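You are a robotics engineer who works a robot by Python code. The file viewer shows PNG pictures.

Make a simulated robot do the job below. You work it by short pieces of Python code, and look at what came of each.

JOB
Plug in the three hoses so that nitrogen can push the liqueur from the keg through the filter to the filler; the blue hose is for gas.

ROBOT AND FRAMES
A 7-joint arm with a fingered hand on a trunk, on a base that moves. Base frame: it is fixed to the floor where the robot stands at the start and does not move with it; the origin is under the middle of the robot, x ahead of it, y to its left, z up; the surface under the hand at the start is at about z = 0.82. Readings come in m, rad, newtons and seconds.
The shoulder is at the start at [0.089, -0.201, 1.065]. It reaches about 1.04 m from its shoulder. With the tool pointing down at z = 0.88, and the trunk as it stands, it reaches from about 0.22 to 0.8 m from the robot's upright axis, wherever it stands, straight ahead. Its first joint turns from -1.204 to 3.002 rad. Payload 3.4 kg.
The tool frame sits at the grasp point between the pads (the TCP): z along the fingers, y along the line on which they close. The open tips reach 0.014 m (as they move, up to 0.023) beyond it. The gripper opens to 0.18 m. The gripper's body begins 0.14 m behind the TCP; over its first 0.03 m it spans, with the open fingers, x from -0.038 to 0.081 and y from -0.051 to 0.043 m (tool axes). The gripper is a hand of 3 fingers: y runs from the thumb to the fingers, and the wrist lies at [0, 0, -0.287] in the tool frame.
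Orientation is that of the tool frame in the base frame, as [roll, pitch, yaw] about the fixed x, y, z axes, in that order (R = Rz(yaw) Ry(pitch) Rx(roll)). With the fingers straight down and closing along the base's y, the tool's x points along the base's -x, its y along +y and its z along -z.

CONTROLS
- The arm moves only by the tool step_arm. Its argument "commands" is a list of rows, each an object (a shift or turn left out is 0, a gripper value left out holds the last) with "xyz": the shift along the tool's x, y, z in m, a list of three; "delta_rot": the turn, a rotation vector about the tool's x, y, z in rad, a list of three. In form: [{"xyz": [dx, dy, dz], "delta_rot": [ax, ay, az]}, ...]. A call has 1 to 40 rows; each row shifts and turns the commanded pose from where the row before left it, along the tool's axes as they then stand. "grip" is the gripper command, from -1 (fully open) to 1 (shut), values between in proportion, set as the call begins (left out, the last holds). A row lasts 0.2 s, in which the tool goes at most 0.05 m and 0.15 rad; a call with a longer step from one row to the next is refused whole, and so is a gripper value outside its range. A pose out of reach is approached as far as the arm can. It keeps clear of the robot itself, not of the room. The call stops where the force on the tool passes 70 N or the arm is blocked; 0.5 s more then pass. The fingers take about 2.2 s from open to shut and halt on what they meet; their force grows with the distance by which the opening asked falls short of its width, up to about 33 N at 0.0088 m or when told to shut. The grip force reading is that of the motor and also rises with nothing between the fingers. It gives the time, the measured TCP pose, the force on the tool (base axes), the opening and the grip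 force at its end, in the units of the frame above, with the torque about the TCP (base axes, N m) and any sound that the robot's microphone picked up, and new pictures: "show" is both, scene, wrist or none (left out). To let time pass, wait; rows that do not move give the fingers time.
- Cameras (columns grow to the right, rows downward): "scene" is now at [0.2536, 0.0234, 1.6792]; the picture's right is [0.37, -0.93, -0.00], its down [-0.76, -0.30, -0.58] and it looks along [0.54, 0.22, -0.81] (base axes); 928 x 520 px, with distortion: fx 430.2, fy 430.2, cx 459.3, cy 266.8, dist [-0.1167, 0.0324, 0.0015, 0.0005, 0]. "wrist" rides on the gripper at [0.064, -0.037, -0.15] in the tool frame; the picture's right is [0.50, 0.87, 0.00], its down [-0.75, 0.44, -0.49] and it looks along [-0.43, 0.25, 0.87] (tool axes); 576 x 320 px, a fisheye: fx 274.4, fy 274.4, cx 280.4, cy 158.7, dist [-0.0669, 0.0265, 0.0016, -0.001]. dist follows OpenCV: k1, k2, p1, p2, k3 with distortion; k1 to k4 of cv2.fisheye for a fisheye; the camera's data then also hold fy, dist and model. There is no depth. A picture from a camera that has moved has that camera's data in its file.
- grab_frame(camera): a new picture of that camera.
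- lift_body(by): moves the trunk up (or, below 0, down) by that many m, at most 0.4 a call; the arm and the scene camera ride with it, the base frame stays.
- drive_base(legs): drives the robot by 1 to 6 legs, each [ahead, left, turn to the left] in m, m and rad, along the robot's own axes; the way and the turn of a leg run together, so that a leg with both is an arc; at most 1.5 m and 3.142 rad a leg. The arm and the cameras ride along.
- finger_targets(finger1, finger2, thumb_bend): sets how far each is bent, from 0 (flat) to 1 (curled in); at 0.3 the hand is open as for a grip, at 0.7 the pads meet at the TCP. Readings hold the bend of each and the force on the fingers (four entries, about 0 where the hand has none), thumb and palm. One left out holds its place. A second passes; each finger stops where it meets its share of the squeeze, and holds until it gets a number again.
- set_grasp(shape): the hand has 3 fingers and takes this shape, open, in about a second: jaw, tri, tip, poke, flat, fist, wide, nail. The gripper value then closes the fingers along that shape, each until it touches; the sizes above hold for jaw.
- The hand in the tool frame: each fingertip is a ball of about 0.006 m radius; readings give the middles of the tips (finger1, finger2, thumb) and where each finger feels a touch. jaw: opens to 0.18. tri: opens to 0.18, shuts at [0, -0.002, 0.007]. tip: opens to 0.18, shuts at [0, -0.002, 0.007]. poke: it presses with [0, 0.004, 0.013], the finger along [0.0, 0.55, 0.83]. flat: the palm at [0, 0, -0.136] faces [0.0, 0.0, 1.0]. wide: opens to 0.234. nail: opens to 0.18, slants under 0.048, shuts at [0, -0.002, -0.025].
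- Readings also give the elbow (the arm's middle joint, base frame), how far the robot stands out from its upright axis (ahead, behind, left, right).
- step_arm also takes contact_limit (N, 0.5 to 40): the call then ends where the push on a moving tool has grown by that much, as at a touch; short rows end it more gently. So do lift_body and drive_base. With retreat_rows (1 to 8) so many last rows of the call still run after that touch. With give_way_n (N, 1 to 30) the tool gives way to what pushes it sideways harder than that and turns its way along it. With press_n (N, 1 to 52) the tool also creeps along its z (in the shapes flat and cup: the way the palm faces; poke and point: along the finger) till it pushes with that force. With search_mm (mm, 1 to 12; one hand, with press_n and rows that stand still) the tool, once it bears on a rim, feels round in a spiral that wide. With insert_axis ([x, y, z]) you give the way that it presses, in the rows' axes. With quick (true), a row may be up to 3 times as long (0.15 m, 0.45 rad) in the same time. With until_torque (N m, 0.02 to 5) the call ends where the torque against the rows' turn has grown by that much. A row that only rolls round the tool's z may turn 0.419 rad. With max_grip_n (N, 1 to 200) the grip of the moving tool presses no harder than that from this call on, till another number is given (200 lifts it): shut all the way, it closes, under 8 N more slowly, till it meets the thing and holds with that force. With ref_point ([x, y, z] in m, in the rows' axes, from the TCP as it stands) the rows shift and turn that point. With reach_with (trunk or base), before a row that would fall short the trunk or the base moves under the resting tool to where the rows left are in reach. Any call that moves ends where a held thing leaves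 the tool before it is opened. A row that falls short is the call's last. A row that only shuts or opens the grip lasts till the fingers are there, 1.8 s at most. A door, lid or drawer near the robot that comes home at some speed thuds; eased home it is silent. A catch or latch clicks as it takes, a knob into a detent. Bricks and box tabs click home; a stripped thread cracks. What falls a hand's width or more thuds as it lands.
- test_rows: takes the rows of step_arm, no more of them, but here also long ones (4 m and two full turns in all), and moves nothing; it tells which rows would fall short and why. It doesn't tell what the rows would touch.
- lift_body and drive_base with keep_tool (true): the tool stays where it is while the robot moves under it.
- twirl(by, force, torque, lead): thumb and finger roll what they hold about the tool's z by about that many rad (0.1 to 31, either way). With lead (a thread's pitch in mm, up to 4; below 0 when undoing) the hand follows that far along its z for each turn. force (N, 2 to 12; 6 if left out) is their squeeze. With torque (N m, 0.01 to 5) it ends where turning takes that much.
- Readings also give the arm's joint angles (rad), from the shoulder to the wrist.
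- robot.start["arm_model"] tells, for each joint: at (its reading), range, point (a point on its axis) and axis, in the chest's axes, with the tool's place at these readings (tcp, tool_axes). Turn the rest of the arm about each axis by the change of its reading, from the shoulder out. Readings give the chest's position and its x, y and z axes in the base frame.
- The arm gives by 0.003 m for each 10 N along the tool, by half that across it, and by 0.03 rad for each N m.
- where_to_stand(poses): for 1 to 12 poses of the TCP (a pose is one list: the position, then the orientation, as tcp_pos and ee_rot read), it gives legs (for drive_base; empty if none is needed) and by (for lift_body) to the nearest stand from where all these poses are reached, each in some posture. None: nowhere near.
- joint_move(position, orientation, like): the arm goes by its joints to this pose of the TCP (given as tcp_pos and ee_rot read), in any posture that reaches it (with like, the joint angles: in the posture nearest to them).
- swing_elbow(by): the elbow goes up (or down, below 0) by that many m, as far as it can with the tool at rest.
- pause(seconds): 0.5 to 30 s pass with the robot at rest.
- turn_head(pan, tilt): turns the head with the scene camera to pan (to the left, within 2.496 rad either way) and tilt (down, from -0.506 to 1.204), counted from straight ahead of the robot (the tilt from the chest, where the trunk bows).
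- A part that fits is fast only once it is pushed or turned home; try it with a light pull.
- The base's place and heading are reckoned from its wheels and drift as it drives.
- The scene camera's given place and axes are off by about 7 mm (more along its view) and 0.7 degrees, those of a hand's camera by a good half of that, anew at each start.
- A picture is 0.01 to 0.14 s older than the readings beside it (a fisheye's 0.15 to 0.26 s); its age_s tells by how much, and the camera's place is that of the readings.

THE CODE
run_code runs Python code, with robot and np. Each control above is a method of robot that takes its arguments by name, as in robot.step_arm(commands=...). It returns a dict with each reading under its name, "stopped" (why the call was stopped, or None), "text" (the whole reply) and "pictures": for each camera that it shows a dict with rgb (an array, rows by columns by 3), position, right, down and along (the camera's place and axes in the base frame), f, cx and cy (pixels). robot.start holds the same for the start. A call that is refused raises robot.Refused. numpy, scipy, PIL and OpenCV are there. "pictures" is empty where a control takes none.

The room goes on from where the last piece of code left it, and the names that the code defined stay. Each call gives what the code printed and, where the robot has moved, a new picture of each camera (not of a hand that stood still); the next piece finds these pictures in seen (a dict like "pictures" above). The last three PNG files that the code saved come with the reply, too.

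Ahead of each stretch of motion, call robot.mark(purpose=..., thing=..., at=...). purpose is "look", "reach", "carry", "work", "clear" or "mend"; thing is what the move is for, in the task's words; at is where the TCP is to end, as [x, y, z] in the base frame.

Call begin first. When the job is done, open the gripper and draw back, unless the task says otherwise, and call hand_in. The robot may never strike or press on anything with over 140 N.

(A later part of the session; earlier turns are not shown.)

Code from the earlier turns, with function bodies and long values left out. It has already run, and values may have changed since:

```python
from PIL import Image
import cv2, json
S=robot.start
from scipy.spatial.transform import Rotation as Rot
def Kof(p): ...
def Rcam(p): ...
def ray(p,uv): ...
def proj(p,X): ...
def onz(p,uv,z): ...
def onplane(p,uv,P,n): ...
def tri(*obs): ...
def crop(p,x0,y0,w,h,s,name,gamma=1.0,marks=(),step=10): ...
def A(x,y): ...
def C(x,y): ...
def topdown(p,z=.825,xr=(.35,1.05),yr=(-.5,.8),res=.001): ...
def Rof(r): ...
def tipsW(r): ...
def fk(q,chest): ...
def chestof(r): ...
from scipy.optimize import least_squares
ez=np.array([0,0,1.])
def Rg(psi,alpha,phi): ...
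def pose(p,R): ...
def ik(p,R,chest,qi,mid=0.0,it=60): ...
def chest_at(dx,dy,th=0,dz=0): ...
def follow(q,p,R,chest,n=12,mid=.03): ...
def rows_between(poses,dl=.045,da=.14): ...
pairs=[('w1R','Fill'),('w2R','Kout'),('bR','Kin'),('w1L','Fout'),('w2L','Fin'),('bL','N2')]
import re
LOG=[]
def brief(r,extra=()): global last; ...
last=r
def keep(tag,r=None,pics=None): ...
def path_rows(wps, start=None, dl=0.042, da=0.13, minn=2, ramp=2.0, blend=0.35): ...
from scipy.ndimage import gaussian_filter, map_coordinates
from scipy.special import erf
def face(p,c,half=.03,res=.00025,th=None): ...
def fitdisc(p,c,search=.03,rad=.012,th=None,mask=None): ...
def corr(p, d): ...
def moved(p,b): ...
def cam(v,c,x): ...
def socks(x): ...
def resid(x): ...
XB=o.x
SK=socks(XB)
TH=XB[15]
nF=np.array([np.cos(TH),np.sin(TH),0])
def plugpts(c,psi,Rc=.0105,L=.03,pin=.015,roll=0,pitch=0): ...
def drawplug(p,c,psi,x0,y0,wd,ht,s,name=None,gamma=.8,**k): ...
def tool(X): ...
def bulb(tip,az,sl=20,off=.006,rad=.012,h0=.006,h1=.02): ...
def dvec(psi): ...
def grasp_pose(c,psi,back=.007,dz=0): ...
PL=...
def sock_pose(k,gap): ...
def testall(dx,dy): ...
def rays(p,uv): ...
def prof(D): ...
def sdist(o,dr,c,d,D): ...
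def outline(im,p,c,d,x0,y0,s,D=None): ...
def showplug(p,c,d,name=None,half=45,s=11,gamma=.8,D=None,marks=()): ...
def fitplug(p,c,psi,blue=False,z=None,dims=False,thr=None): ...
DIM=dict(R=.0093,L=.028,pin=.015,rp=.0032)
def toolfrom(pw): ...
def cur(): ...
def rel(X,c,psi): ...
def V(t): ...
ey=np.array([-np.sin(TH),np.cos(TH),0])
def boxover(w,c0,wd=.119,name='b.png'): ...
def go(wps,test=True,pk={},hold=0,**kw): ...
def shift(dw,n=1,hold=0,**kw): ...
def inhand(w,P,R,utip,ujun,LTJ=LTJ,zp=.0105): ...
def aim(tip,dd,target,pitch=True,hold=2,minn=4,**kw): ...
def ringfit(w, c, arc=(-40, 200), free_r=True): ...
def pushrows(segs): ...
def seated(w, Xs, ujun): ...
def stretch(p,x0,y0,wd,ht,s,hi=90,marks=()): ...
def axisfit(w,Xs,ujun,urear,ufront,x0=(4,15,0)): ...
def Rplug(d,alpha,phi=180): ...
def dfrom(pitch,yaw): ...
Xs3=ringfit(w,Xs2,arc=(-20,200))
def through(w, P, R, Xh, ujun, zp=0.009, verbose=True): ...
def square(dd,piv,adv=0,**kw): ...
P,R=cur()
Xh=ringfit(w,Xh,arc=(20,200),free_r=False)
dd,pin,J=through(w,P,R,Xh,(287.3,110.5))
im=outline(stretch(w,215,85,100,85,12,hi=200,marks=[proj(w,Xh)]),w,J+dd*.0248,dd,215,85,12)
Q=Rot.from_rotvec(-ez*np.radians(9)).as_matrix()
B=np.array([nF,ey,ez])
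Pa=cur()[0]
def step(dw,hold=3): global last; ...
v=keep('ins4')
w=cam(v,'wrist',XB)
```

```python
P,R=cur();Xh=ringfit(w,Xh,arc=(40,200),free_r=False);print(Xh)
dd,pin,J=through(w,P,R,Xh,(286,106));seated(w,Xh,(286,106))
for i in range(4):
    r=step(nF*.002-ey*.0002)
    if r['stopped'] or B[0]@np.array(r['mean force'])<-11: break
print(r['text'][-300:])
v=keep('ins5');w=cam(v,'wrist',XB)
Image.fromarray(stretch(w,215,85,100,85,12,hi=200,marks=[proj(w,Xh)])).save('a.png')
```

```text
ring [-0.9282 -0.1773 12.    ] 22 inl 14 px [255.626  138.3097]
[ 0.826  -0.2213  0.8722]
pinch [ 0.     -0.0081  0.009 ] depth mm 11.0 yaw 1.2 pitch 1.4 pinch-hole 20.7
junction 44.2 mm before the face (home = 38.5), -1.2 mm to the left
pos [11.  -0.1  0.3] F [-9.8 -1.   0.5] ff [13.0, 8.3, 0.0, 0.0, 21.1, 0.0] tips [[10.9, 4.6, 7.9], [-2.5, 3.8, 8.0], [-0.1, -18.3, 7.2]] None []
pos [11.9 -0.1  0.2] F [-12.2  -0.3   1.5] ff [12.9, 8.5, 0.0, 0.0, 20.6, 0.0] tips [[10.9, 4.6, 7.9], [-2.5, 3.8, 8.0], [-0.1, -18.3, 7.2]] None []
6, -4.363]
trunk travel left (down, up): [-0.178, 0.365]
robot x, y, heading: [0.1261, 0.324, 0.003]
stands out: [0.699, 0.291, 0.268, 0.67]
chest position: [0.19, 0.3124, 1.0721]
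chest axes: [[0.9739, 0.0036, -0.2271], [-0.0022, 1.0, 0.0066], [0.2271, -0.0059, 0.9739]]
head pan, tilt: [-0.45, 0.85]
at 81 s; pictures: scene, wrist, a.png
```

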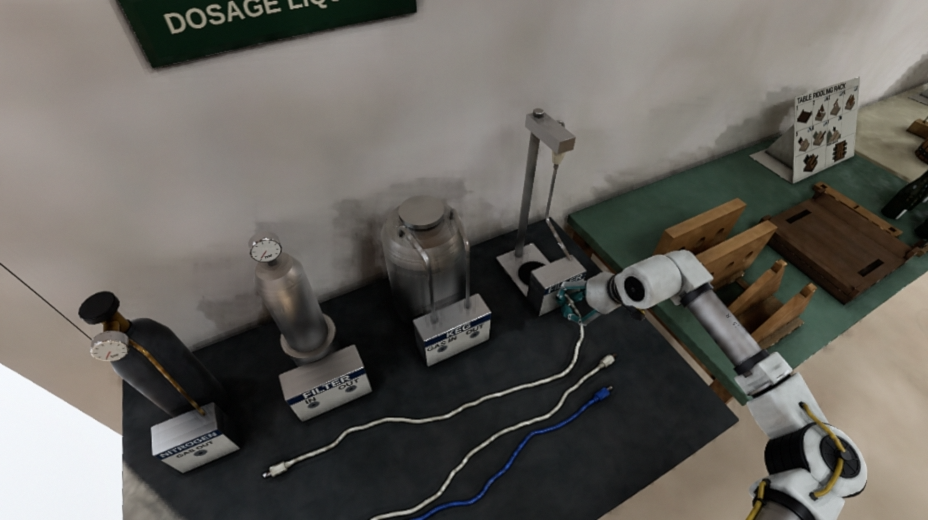

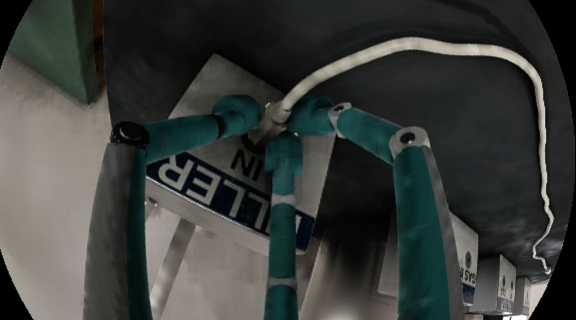

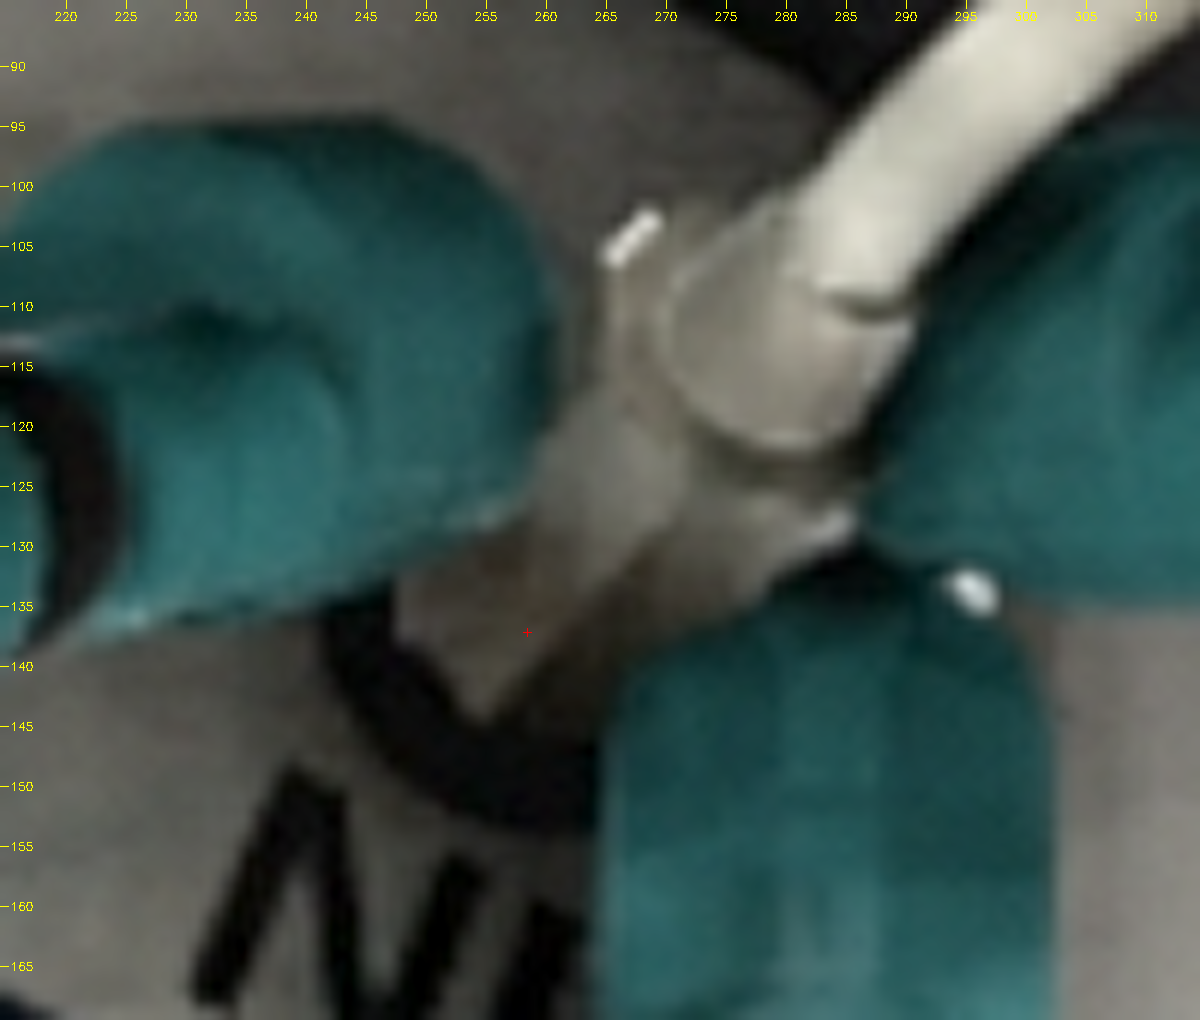

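```python
KN=set(S.keys())|{'touch','mean force',"joints allow a turn about the tool's z of"}
def step(dw,hold=2):
    r=robot.step_arm(commands=pushrows([(dw,1)])+[{'xyz':[0,0,0]}]*hold);global last;last=r;LOG.append(r)
    print('pos',(B@(np.array(r['tcp_pos'])-Pa)*1e3).round(1),'F',(B@np.array(r.get('mean force',r['force']))).round(1),'ff',r['finger forces'],'tips',(np.array(r['fingertips'])*1e3).round(1).tolist(),r['stopped'],[(k,r[k]) for k in r if k not in KN])
    return r
print(last.get('touch'))
fp=-12.2
for i in range(4):
    r=step(nF*.002);f=B[0]@np.array(r['mean force'])
    if r['stopped'] or f<-20 or f>fp+1 or any(k not in KN for k in r): break
    fp=f
print(last.get('touch'))
v=keep('ins6');w=cam(v,'wrist',XB)
Image.fromarray(stretch(w,215,85,100,85,12,hi=160,marks=[proj(w,Xh)])).save('a.png')
```

```text
[[0.0101, 0.001, 0.0068], [-0.0025, 0.0008, 0.0119], [0.0004, -0.0157, 0.0096]]
pos [11.8 -1.3  0.7] F [-15.5  -0.4   1.1] ff [12.9, 8.6, 0.0, 0.1, 20.2, 0.0] tips [[12.3, 4.4, 8.2], [-1.2, 4.5, 6.2], [-0.1, -18.3, 7.2]] None []
pos [14.6 -0.4  0.3] F [-16.   -0.    1.1] ff [12.9, 8.8, 0.0, 0.0, 20.5, 0.0] tips [[13.6, 3.2, 8.4], [-0.2, 3.9, 7.0], [-0.1, -18.3, 7.2]] None []
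pos [17.1 -0.4  1.3] F [-13.8  -0.9   1.5] ff [12.8, 8.4, 0.1, 0.1, 21.1, 0.0] tips [[13.4, 3.9, 8.9], [-0.2, 3.9, 7.0], [-0.1, -18.3, 7.2]] None [('heard', 'snap')]
[[0.0123, 0.0011, 0.0077], [0.0, 0.0012, 0.0106], [0.0005, -0.0167, 0.009]]
at 83 s; pictures: scene, wrist, a.png
```

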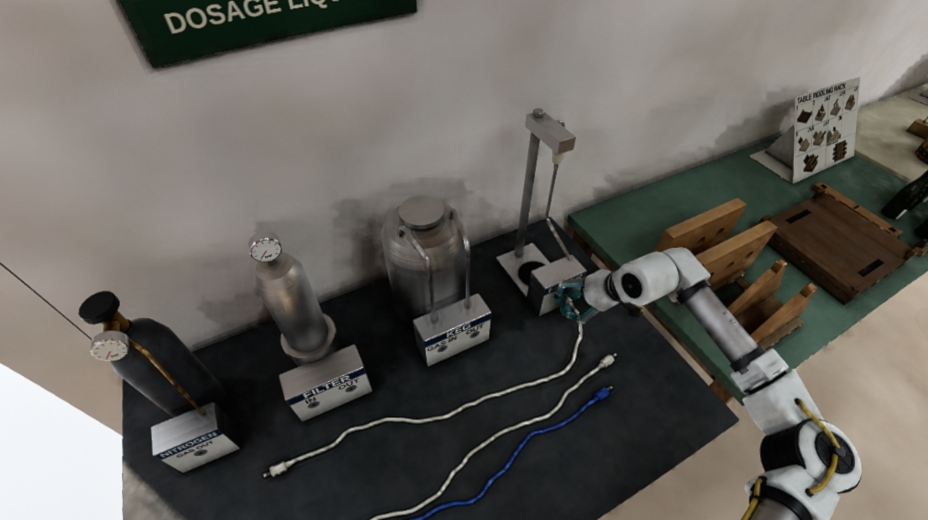

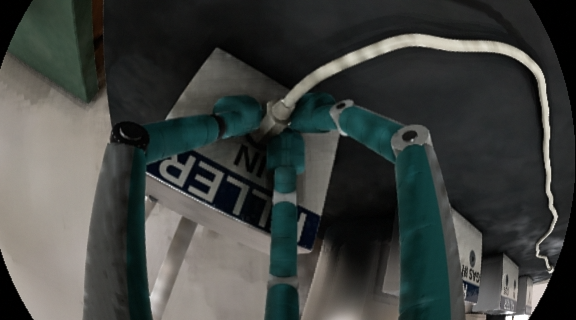

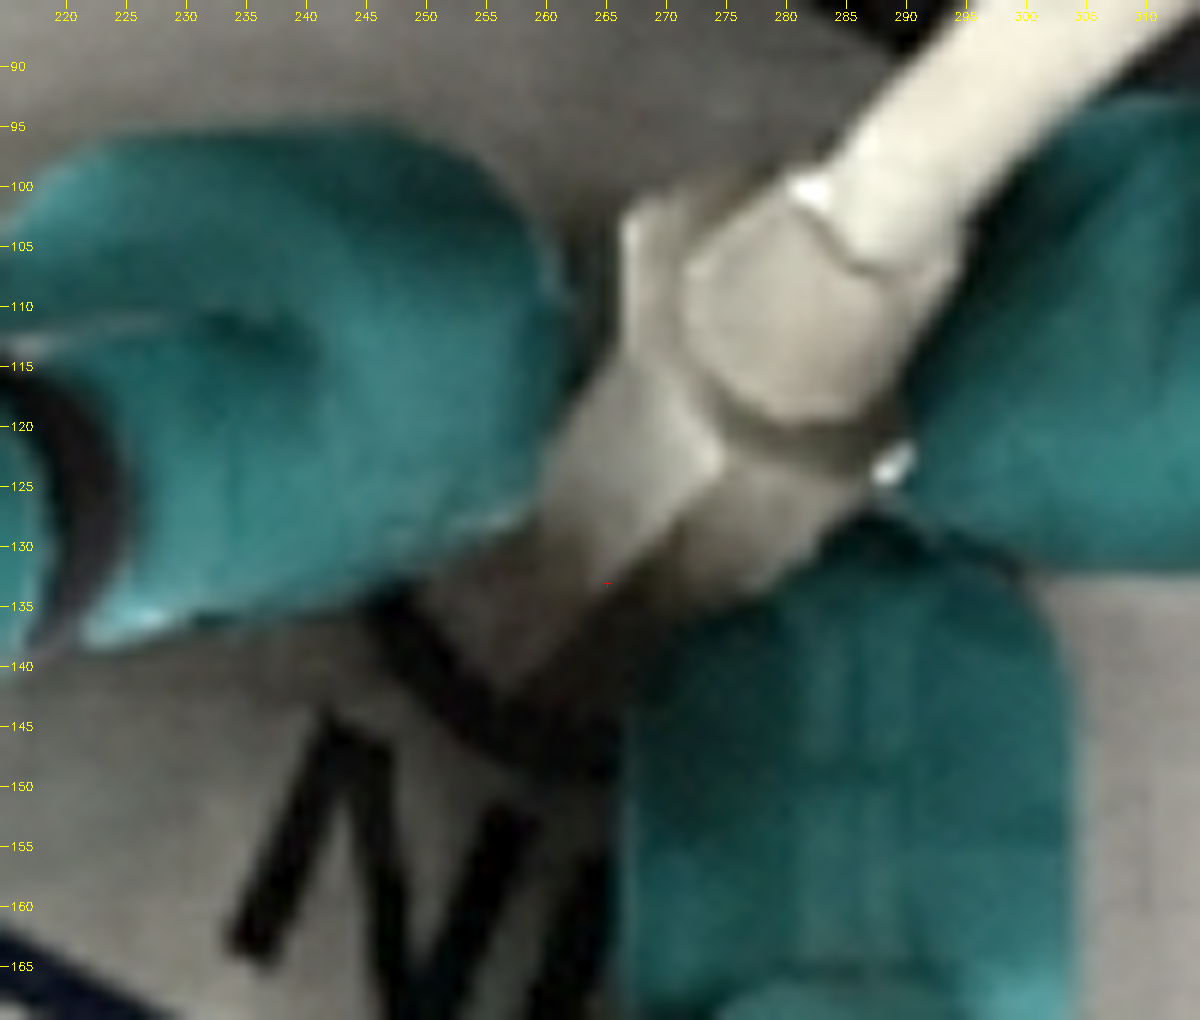

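```python
robot.mark(purpose='work',thing='light pull on the plug in FILLER IN',at=[.795,-.215,.88])
r=robot.step_arm(commands=pushrows([(-nF*.014,4)])+[{'xyz':[0,0,0]}]*3);brief(r)
print('pos',(B@(np.array(r['tcp_pos'])-Pa)*1e3).round(1),'F',B@np.array(r['mean force']))
v=keep('pull1');w=cam(v,'wrist',XB)
Image.fromarray(stretch(w,215,85,100,85,12,hi=160,marks=[proj(w,Xh)])).save('a.png')
```

```text
{'stopped': None, 't': 84.3, 'tcp_pos': [0.8032, -0.2139, 0.8799], 'ee_rot': [-3.13, 0.596, -3.044], 'force': [9.7, -2.1, 1.6], 'torque': [-0.02, -0.14, -0.03], 'finger_gap': 0.0105, 'gripper_force': 20.5, 'bend': [0.68, 0.7, 0.65], 'finger forces': [13.5, 7.0, 0.0, 0.0, 21.2, 0.0], 'fingertips': [[0.01, 0.0034, 0.0075], [-0.0033, 0.0033, 0.0086], [-0.0002, -0.0201, 0.0092]], 'joint angles': [1.726, 1.452, -1.346, 1.475, -1.567, 1.124, 1.492]}
  + mean force [8.66, -1.4, 0.62]
  + touch [[0.0096, 0.0003, 0.0071], [-0.0032, 0.0003, 0.0122], [0.0, -0.0177, 0.0105]]
  + joints allow a turn about the tool's z of [1.396, -4.363]
pos [13.3  1.4  0.1] F [ 8.6208 -1.624   0.62  ]
at 84 s; pictures: scene, wrist, a.png
```

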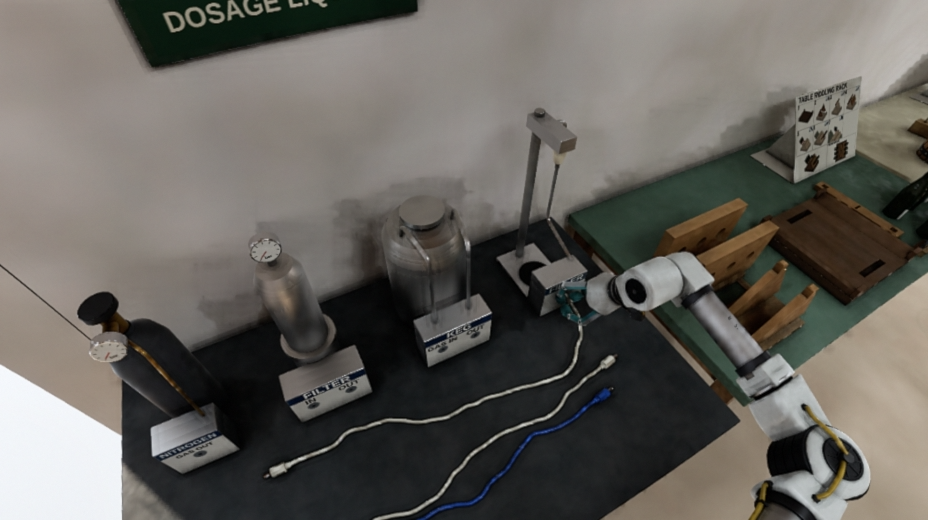

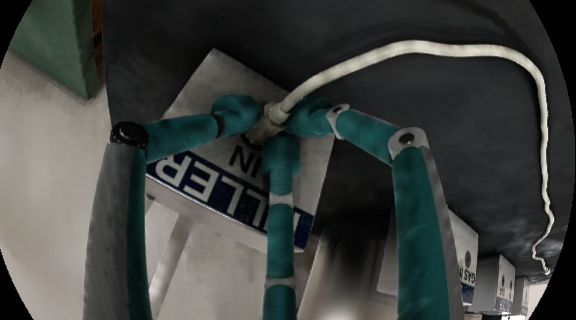

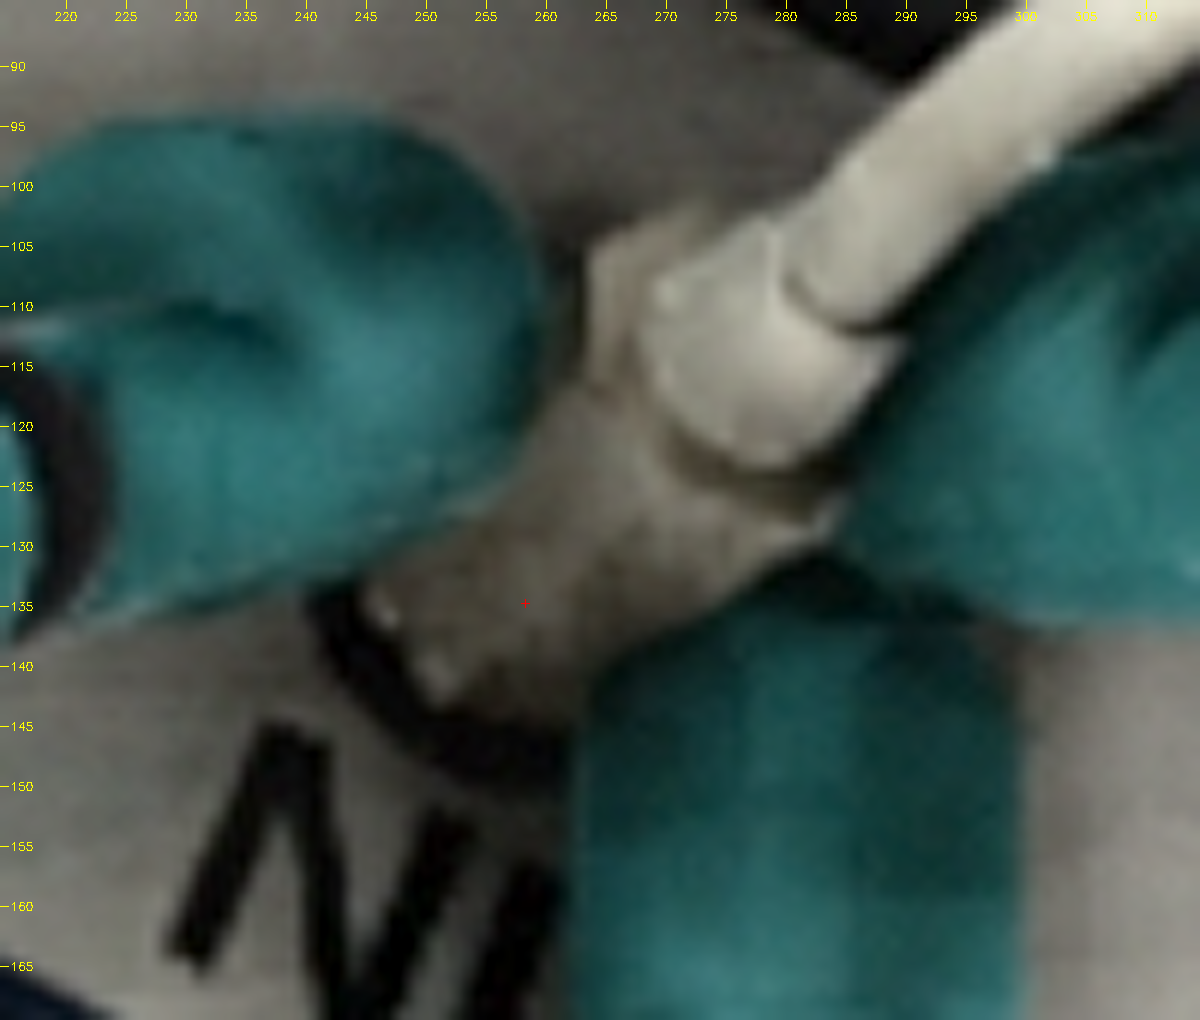

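```python
robot.mark(purpose='clear',thing='white hose plug in FILLER IN',at=[.75,-.205,.93])
r=robot.finger_targets(thumb_bend=.555);brief(r)
v=keep('rel2');sc=cam(v,'scene',XB)
# plugs from the head camera, shifted by its offset seen at the sockets
offs=[]
for k in('Kout','Kin','Fout','Fin','N2'):
    uv,X,s_,x=fitdisc(sc,SK[k],.015);offs.append(X-SK[k]);print(k,X,X-SK[k],round(s_,2))
def splug(sc,uv,psi,blue=False):
    c,ps,_=fitplug(sc,onz(sc,uv,.8305),psi,blue=blue);return c,ps
PL['w2R']=splug(sc,(607,360),-80);PL['bR']=splug(sc,(602,395),-82,True);PL['w1L']=splug(sc,(276,469),94)
print(PL)
Image.fromarray(np.hstack([showplug(sc,PL[k][0],dvec(PL[k][1]),half=22,s=14) for k in('w2R','bR','w1L')])).save('a.png')
AL=32;PHI=180;CT=np.array([0,-.016,.007])
def sock_pose(k,gap):
    R=Rg(np.degrees(TH)+4,AL,PHI);return SK[k]-nF*(.02+gap)-R@np.array([0,-.008,.009]),R
def testall(dx,dy,prs):
  off=np.array([dx,dy,0]);out=[]
  for a,b in prs:
    p,R=grasp_pose(*PL[a]);s,Rs=sock_pose(b,0)
    ps=[(np.array([.7,0,.95]),Rs)]*(a[-1]=='L')+[(p+[0,0,.06],R),(p-[0,0,.003],R),(p+[0,0,.05],R),(s-[.05,0,0],Rs),(s+[.02,0,0],Rs)]
    ps=[cur()]+[(P-off,R) for P,R in ps]
    t=robot.test_rows(commands=rows_between(ps,.08,.25))['text']
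    m=re.search(r'row ([\d, ]+) \(row \d+: (.*?) at its end.*?short by ([\d.]+) m and ([\d.]+)',t)
    out.append(a+':'+('ok' if 'every row' in t else (str(m.groups()) if m else t[:120])))
  print(dx,dy,' | '.join(out))
for dx,dy in [(0,0),(-.04,.1),(-.04,.14),(-.06,.14),(-.04,.18),(-.07,.18)]: testall(dx,dy,pairs[1:])
```

```text
{'stopped': None, 't': 85.7, 'tcp_pos': [0.7988, -0.2144, 0.8794], 'ee_rot': [-3.133, 0.588, -3.046], 'force': [-0.9, 0.8, -1.0], 'torque': [-0.01, 0.0, 0.01], 'finger_gap': 0.0303, 'gripper_force': 0.4, 'bend': [0.67, 0.7, 0.55], 'finger forces': [0.3, 0.2, 0.0, 0.0, 0.0, 0.0], 'fingertips': [[0.0121, 0.0034, 0.0077], [-0.006, 0.0032, 0.0077], [0.0, -0.0414, 0.0074]], 'joint angles': [1.726, 1.456, -1.347, 1.475, -1.564, 1.134, 1.492]}
  + mean force [2.08, 0.47, 0.44]
  + touch [[0.0078, -0.0009, 0.0103], None, None]
Kout [0.8199 0.02   0.8732] [ 0.     -0.0016  0.0004] 0.87
Kin [0.8178 0.0997 0.8733] [ 0.     -0.0017  0.0005] 0.88
Fout [0.8124 0.309  0.8734] [ 0.0001 -0.0019  0.0006] 0.89
Fin [0.8103 0.3885 0.8732] [ 0.0001 -0.0023  0.0004] 0.89
N2 [0.8044 0.6177 0.8733] [ 0.0001 -0.0023  0.0005] 0.92
{'w1R': (array([ 0.7695, -0.3153,  0.8327]), -86), 'w2R': (array([ 0.6485, -0.2321,  0.8305]), np.float64(-81.08563196102921)), 'bR': (array([ 0.5884, -0.1708,  0.8305]), np.float64(-81.11618186103739)), 'w1L': (array([0.7319, 0.4934, 0.8305]), np.float64(92.88332682914334)), 'w2L': (array([0.5238, 0.5769, 0.8327]), 99), 'bL': (array([0.4799, 0.6384, 0.8327]), 98)}
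0 0 w2R:('7, 8, 9, 10', 'joint 6, 7', '0.015', '0.157') | bR:('6, 7, 8, 9, 10, 11, 12', 'joint 6, 7', '0.016', '0.122') | w1L:ok | w2L:ok | bL:ok
-0.04 0.1 w2R:ok | bR:('7, 8, 9, 10', 'joint 6, 7', '0.009', '0.087') | w1L:ok | w2L:ok | bL:ok
-0.04 0.14 w2R:ok | bR:ok | w1L:ok | w2L:ok | bL:ok
-0.06 0.14 w2R:ok | bR:ok | w1L:ok | w2L:ok | bL:ok
-0.04 0.18 w2R:ok | bR:ok | w1L:ok | w2L:ok | bL:ok
-0.07 0.18 w2R:ok | bR:ok | w1L:ok | w2L:ok | bL:ok
at 86 s; pictures: scene, wrist, a.png
```

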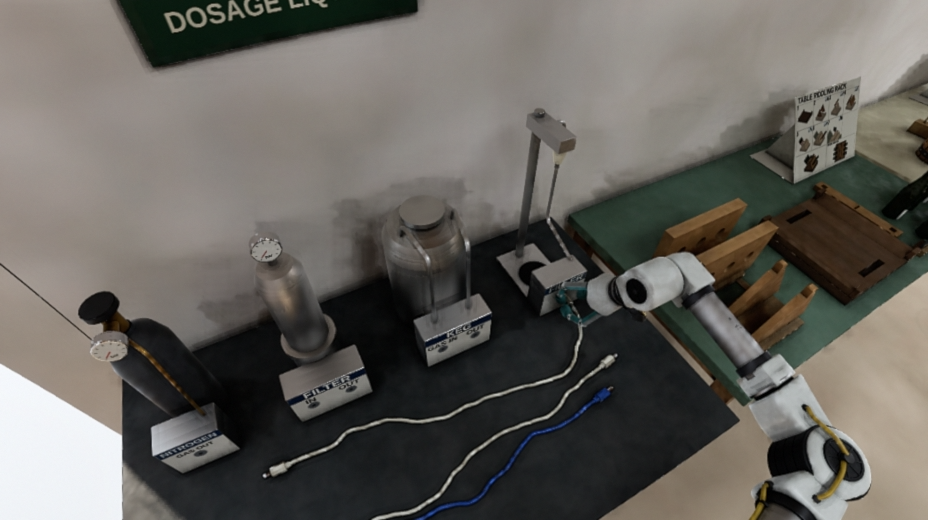

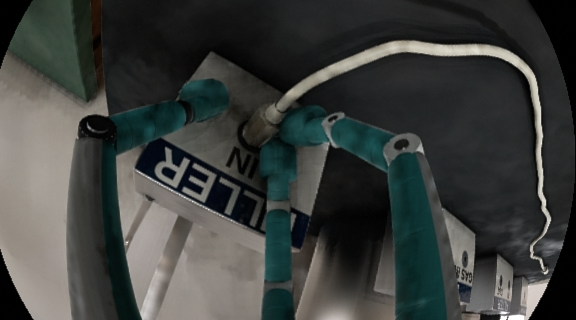

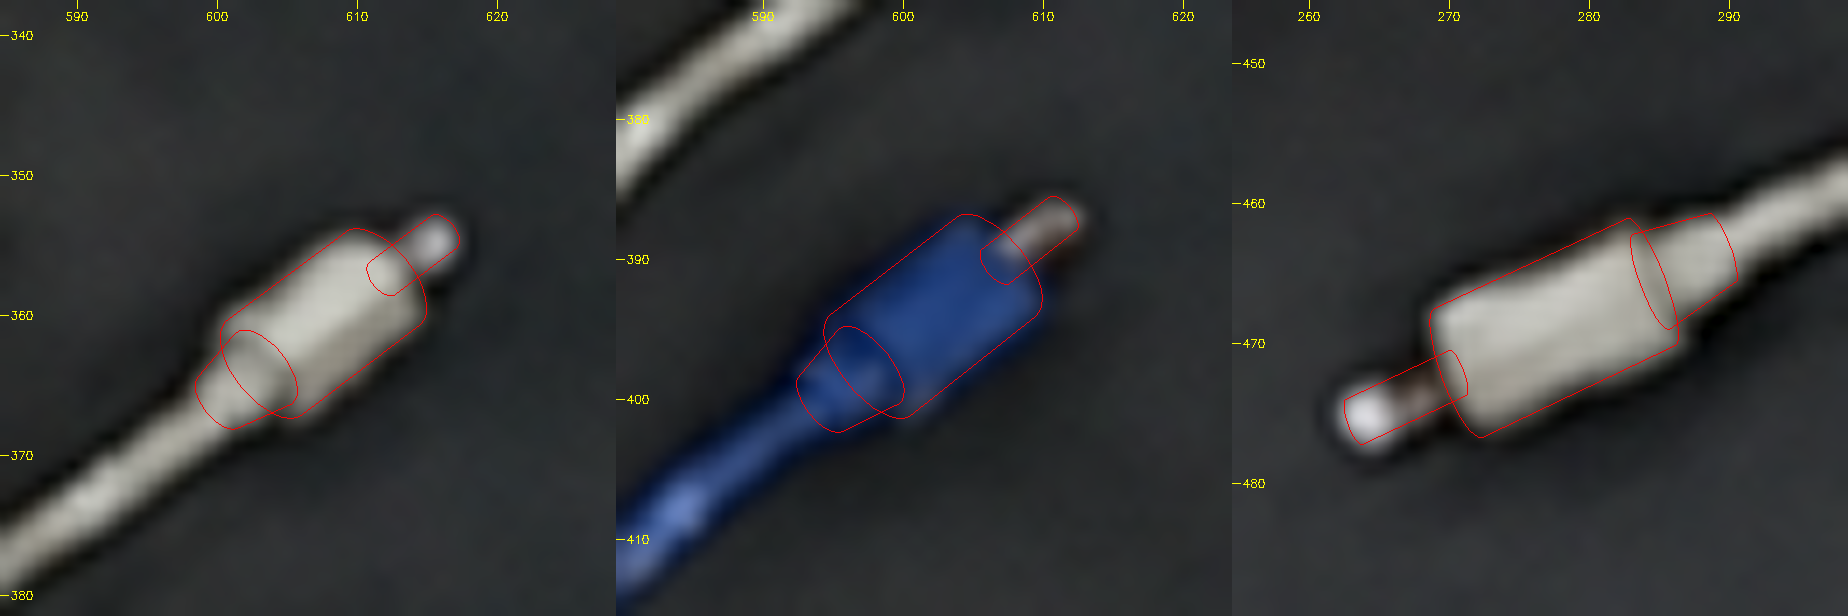

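```python
print([onz(sc,u,.826) for u in[(578,350),(576,364),(572,373),(555,382)]])
P,R=cur()
robot.mark(purpose='clear',thing='white hose plug in FILLER IN',at=[.70,-.22,.915])
r=go([(P+ey*.005-nF*.008+ez*.012,R),(P+ey*.006-nF*.04+ez*.04,Rg(-5,AL,PHI)),(np.array([.68,-.215,.905]),Rg(-55,AL,PHI))])
robot.mark(purpose='reach',thing='right plug of the second white hose',at=[.664,-.22,.837])
r=robot.drive_base(legs=[[-.05,.15,0]],keep_tool=True);brief(r,['robot x, y, heading'])
r=robot.finger_targets(finger1=.7,finger2=.7,thumb_bend=.555);brief(r)
v=keep('st3');sc=cam(v,'scene',XB)
for k in('Kout','Kin','Fout','Fin','N2'):
    uv,X,s_,x=fitdisc(sc,SK[k],.02);print(k,X,X-SK[k],round(s_,2))
```

```text
[array([ 0.7033, -0.1896,  0.826 ]), array([ 0.6755, -0.1643,  0.826 ]), array([ 0.6609, -0.1432,  0.826 ]), array([ 0.6596, -0.097 ,  0.826 ])]
{'stopped': None, 't': 88.3, 'tcp_pos': [0.6783, -0.215, 0.9067], 'ee_rot': [3.137, 0.553, 2.179], 'force': [0.4, 0.1, 0.1], 'torque': [-0.01, -0.02, 0.02], 'finger_gap': 0.0291, 'gripper_force': 0.1, 'bend': [0.7, 0.69, 0.56], 'finger forces': [0.0, 0.0, 0.1, 0.0, 0.1, 0.0], 'fingertips': [[0.0061, 0.0037, 0.0081], [-0.006, 0.0032, 0.0077], [-0.0004, -0.0392, 0.0077]], 'joint angles': [1.822, 1.454, -1.285, 1.892, -2.028, 1.737, 2.855]}
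  + joints allow a turn about the tool's z of [0.175, -5.76]
rows 11 err mm [-1.7  0.   1.7] deg [ 0.3866 -0.0027 -0.0137]
{'stopped': None, 't': 92.1, 'tcp_pos': [0.6769, -0.212, 0.9051], 'ee_rot': [3.136, 0.555, 2.181], 'force': [-0.3, -0.3, -0.2], 'torque': [0.01, 0.0, -0.02], 'finger_gap': 0.0291, 'gripper_force': 0.0, 'bend': [0.7, 0.69, 0.56], 'finger forces': [0.1, 0.0, 0.0, 0.0, 0.1, 0.0], 'fingertips': [[0.0061, 0.0037, 0.0081], [-0.006, 0.0032, 0.0077], [-0.0004, -0.0392, 0.0077]], 'joint angles': [1.765, 1.442, -1.239, 1.436, -2.063, 1.524, 2.463], 'robot x, y, heading': [0.0729, 0.4702, 0.003]}
{'stopped': None, 't': 92.9, 'tcp_pos': [0.6769, -0.2119, 0.9053], 'ee_rot': [3.136, 0.555, 2.181], 'force': [0.3, 0.7, -0.5], 'torque': [-0.01, 0.03, -0.02], 'finger_gap': 0.0291, 'gripper_force': 0.0, 'bend': [0.7, 0.69, 0.56], 'finger forces': [0.1, 0.0, 0.1, 0.0, 0.1, 0.1], 'fingertips': [[0.0061, 0.0037, 0.0081], [-0.006, 0.0032, 0.0077], [-0.0004, -0.0392, 0.0077]], 'joint angles': [1.766, 1.442, -1.239, 1.438, -2.063, 1.524, 2.464]}
  + mean force [-0.01, -0.1, 0.17]
Kout [0.8198 0.0217 0.8715] [-0.      0.0001 -0.0013] 0.88
Kin [0.8178 0.1013 0.872 ] [ 0.     -0.0002 -0.0008] 0.89
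Fout [0.8123 0.3111 0.8718] [-0.      0.0002 -0.001 ] 0.9
Fin [0.8102 0.3911 0.8716] [-0.      0.0004 -0.0012] 0.9
N2 [0.8043 0.6207 0.8719] [-0.      0.0007 -0.0009] 0.93
at 93 s; pictures: scene, wrist
```

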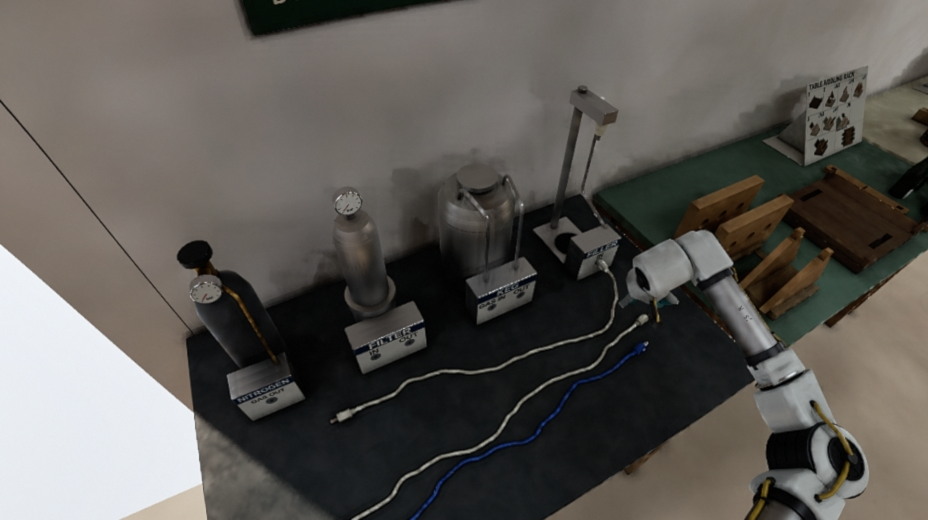

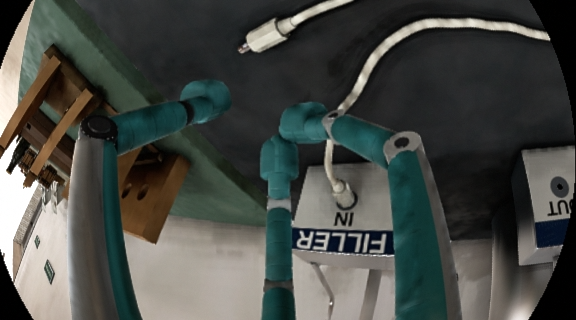

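```python
def fitplug(p,c,psi,blue=False,z=None,thr=None):
    z=c[2] if z is None else z;c=np.array([c[0],c[1],z]);f=p['rgb'].astype(float)
    teal=cv2.dilate(((f[...,1]-f[...,0]>12)&(f[...,2]-f[...,1]<14)).astype(np.uint8),np.ones((3,3)))>0
    g=f.mean(2);x=np.array([c[0]*1e3,c[1]*1e3,psi]);o=p['position']
    for sg in(2.5,1,.5,.5):
        u=proj(p,[x[0]/1e3,x[1]/1e3,z]);dist=np.linalg.norm(c-o);hw=int(.045/dist*p['f'])
        U,V_=np.meshgrid(np.arange(max(0,int(u[0])-hw),min(f.shape[1],int(u[0])+hw)),np.arange(max(0,int(u[1])-hw),min(f.shape[0],int(u[1])+hw)))
        U=U.ravel();V_=V_.ravel();dr=rays(p,np.c_[U,V_]);cc=np.array([x[0]/1e3,x[1]/1e3,z]);d=dvec(x[2])
        sd=sdist(o,dr,cc,d,DIM);bg=np.median(g[V_,U][(sd>.003)&(sd<.012)])
        X=o+dr*((z-o[2])/dr[:,2])[:,None]
        k=(sd<.003*sg+.002)&~teal[V_,U]&((X-cc)@d>-.032)
        if sg<2 and (cc-o)@d>.3*dist:
            rc=cc-d*.014;Y=o+dr*(((rc-o)@d)/(dr@d))[:,None];k&=np.linalg.norm(Y-rc,axis=1)>.0108
        t=thr or 20
        m=np.clip((g-bg-t+15)/30,0,1)
        if blue: m=np.maximum(m,np.clip((f[...,2]-f[...,0]-12)/22,0,1))
        m=gaussian_filter(m,max(.01,(sg-.5)*1e-3/dist*p['f']*.6))[V_,U][k];dk=dr[k]
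        D=dict(DIM,R=.009,L=.0275)
        x=least_squares(lambda x:.5*(1-erf(sdist(o,dk,np.array([x[0]/1e3,x[1]/1e3,z]),dvec(x[2]),D)*1e3/sg))-m,x).x
    return np.array([x[0]/1e3,x[1]/1e3,z]),x[2],None
ROLL=3
def grasp_pose(c,psi,back=.0055,dz=0):
    R=Rot.from_rotvec(dvec(psi)*np.radians(ROLL)).as_matrix()@Rg(psi,AL,PHI);return np.array(c)-back*dvec(psi)+[0,0,dz]-R@CT,R
w=cam(v,'wrist',XB)
cA,psA,_=fitplug(w,PL['w2R'][0],PL['w2R'][1]);print(cA,psA)
i1=showplug(w,cA,dvec(psA),half=45,s=10)
pg,Rgp=grasp_pose(cA,psA);print(pg,(pg+np.array(last['fingertips'])@Rgp.T)[:,2])
robot.mark(purpose='reach',thing='right plug of the second white hose',at=[float(x) for x in pg])
r=go([(pg+[0,0,.02],Rgp)],pk=dict(da=.11),hold=2)
v=keep('h2R');w=cam(v,'wrist',XB)
cB,psB,_=fitplug(w,cA,psA);print(cB,psB)
Image.fromarray(np.hstack([i1,showplug(w,cB,dvec(psB),half=45,s=10)])).save('a.png')
```

```text
[ 0.6456 -0.2291  0.8305] -80.39115522230968
[ 0.6595 -0.2174  0.8373] [0.8274 0.8341 0.8289]
{'stopped': None, 't': 94.8, 'tcp_pos': [0.6571, -0.2191, 0.8592], 'ee_rot': [3.081, 0.559, 1.7], 'force': [-0.4, -0.7, -0.3], 'torque': [-0.01, 0.0, 0.0], 'finger_gap': 0.0291, 'gripper_force': 0.1, 'bend': [0.7, 0.69, 0.56], 'finger forces': [0.0, 0.0, 0.0, 0.0, 0.1, 0.1], 'fingertips': [[0.0061, 0.0037, 0.0081], [-0.006, 0.0032, 0.0077], [-0.0004, -0.0392, 0.0077]], 'joint angles': [1.693, 1.377, -1.26, 1.421, -2.18, 1.634, 2.953]}
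  + mean force [-0.75, 0.05, -0.19]
  + joints allow a turn about the tool's z of [0.0, -5.934]
rows 7 err mm [-2.3637 -1.7056  1.9344] deg [-0.0839  0.0441 -0.3671]
[ 0.6461 -0.232   0.8305] -81.14585284770388
at 95 s; pictures: scene, wrist, a.png
```

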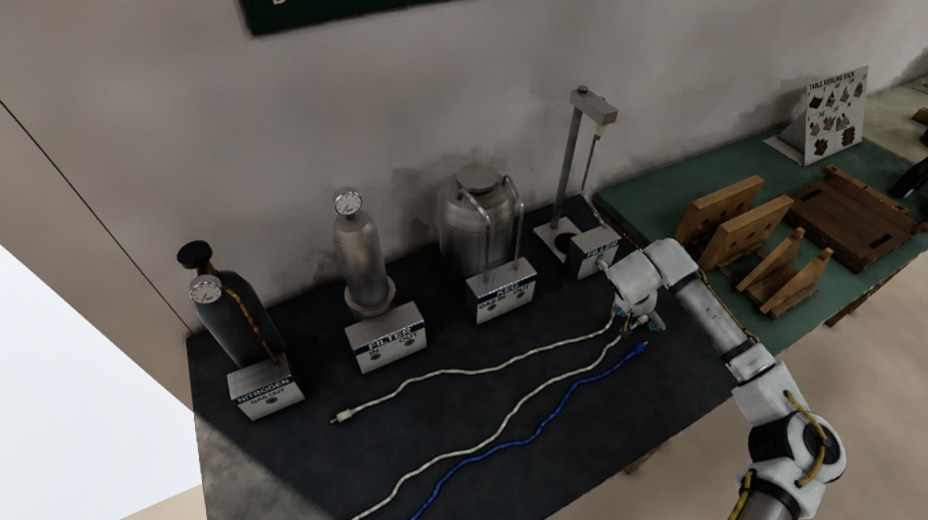

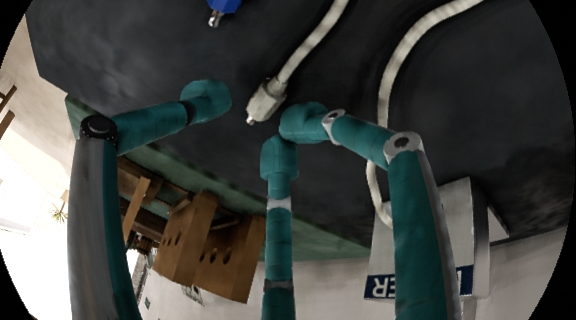

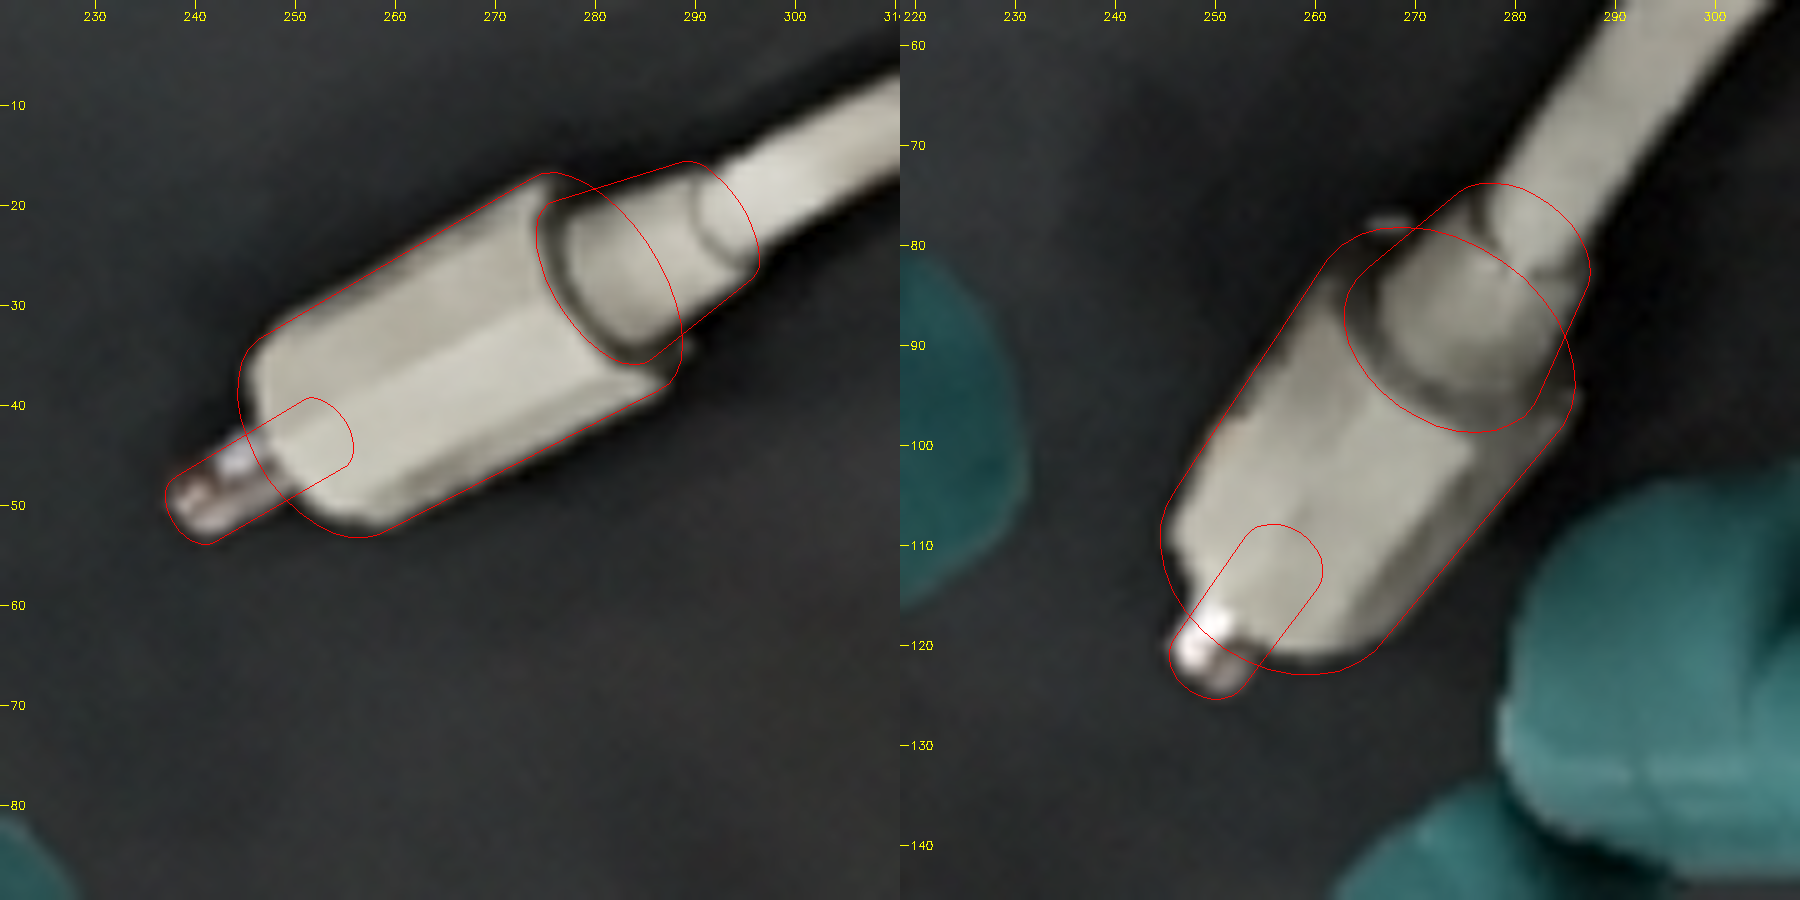

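```python
def descend(c,psi,blue=False,tag='d'):
    global v,w
    pg,Rgp=grasp_pose(c,psi,back=.0062)
    r=go([(pg+[0,0,.008],Rgp),(pg+[0,0,-.008],Rgp)],contact_limit=2.5,pk=dict(dl=.0035,ramp=0))
    if not r: return
    r=robot.pause(seconds=.5);brief(r)
    v=keep(tag);w=cam(v,'wrist',XB);P,R=cur();T=P+np.array(last['fingertips'])@R.T
    zt=(P+R@np.array([.0065,.0005,.0145]))[2];print('nail z',zt)
    c2,ps2,_=fitplug(w,c,psi,blue,z=zt+.0102);print(c2,ps2);rr=rel(T,c2,ps2);print(rr)
    showplug(w,c2,dvec(ps2),'a.png',half=55,s=10,marks=list(proj(w,T)));return c2,ps2,rr
cC,psC,rr=descend(cB,psB,tag='d2R')
```

```text
{'stopped': "stopped in row 9: the force on the tool changed by as much as was asked; the commanded pose now lies on the row's line, as far along as the tool got", 't': 97.1, 'tcp_pos': [0.6606, -0.2187, 0.837], 'ee_rot': [3.086, 0.557, 1.697], 'force': [0.5, 0.0, 0.6], 'torque': [0.02, 0.01, 0.01], 'finger_gap': 0.0287, 'gripper_force': 0.8, 'bend': [0.7, 0.7, 0.54], 'finger forces': [0.4, 0.0, 0.1, 0.0, 0.0, 0.0], 'fingertips': [[0.006, 0.0035, 0.0074], [-0.006, 0.0032, 0.0077], [-0.0004, -0.0413, 0.0063]], 'joint angles': [1.653, 1.367, -1.267, 1.407, -2.182, 1.597, 2.981]}
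  + touch [[0.0069, -0.0001, 0.0131], None, None]
  + joints allow a turn about the tool's z of [0.0, -5.934]
  + stopped in row 9 the force on the tool changed by as much as was asked; the commanded pose now lies on the row's line, as far along as the tool got
rows 9 err mm [0.5143 1.1036 7.7344] deg [0.0001 0.3002 0.0642]
{'stopped': None, 't': 97.6, 'tcp_pos': [0.6606, -0.2184, 0.8361], 'ee_rot': [3.082, 0.559, 1.696], 'force': [-0.6, 0.3, 1.6], 'torque': [0.03, 0.0, 0.01], 'finger_gap': 0.0297, 'gripper_force': 0.7, 'bend': [0.7, 0.7, 0.55], 'finger forces': [1.8, 0.0, 0.0, 0.0, 0.1, 0.0], 'fingertips': [[0.005, 0.0041, 0.0078], [-0.006, 0.0032, 0.0077], [-0.0003, -0.0407, 0.007]], 'joint angles': [1.653, 1.368, -1.267, 1.408, -2.18, 1.597, 2.981]}
  + mean force [-0.33, 0.1, 1.04]
  + touch [[0.0049, 0.0012, 0.0131], None, None]
nail z 0.8190137002860085
[ 0.6472 -0.231   0.8292] -81.0593537115987
[[ -9.4637  21.0178  -3.5546]
 [ -0.1953  19.8294   2.3195]
 [ -5.3669 -23.8979  -2.3032]]
at 98 s; pictures: scene, wrist, a.png
```

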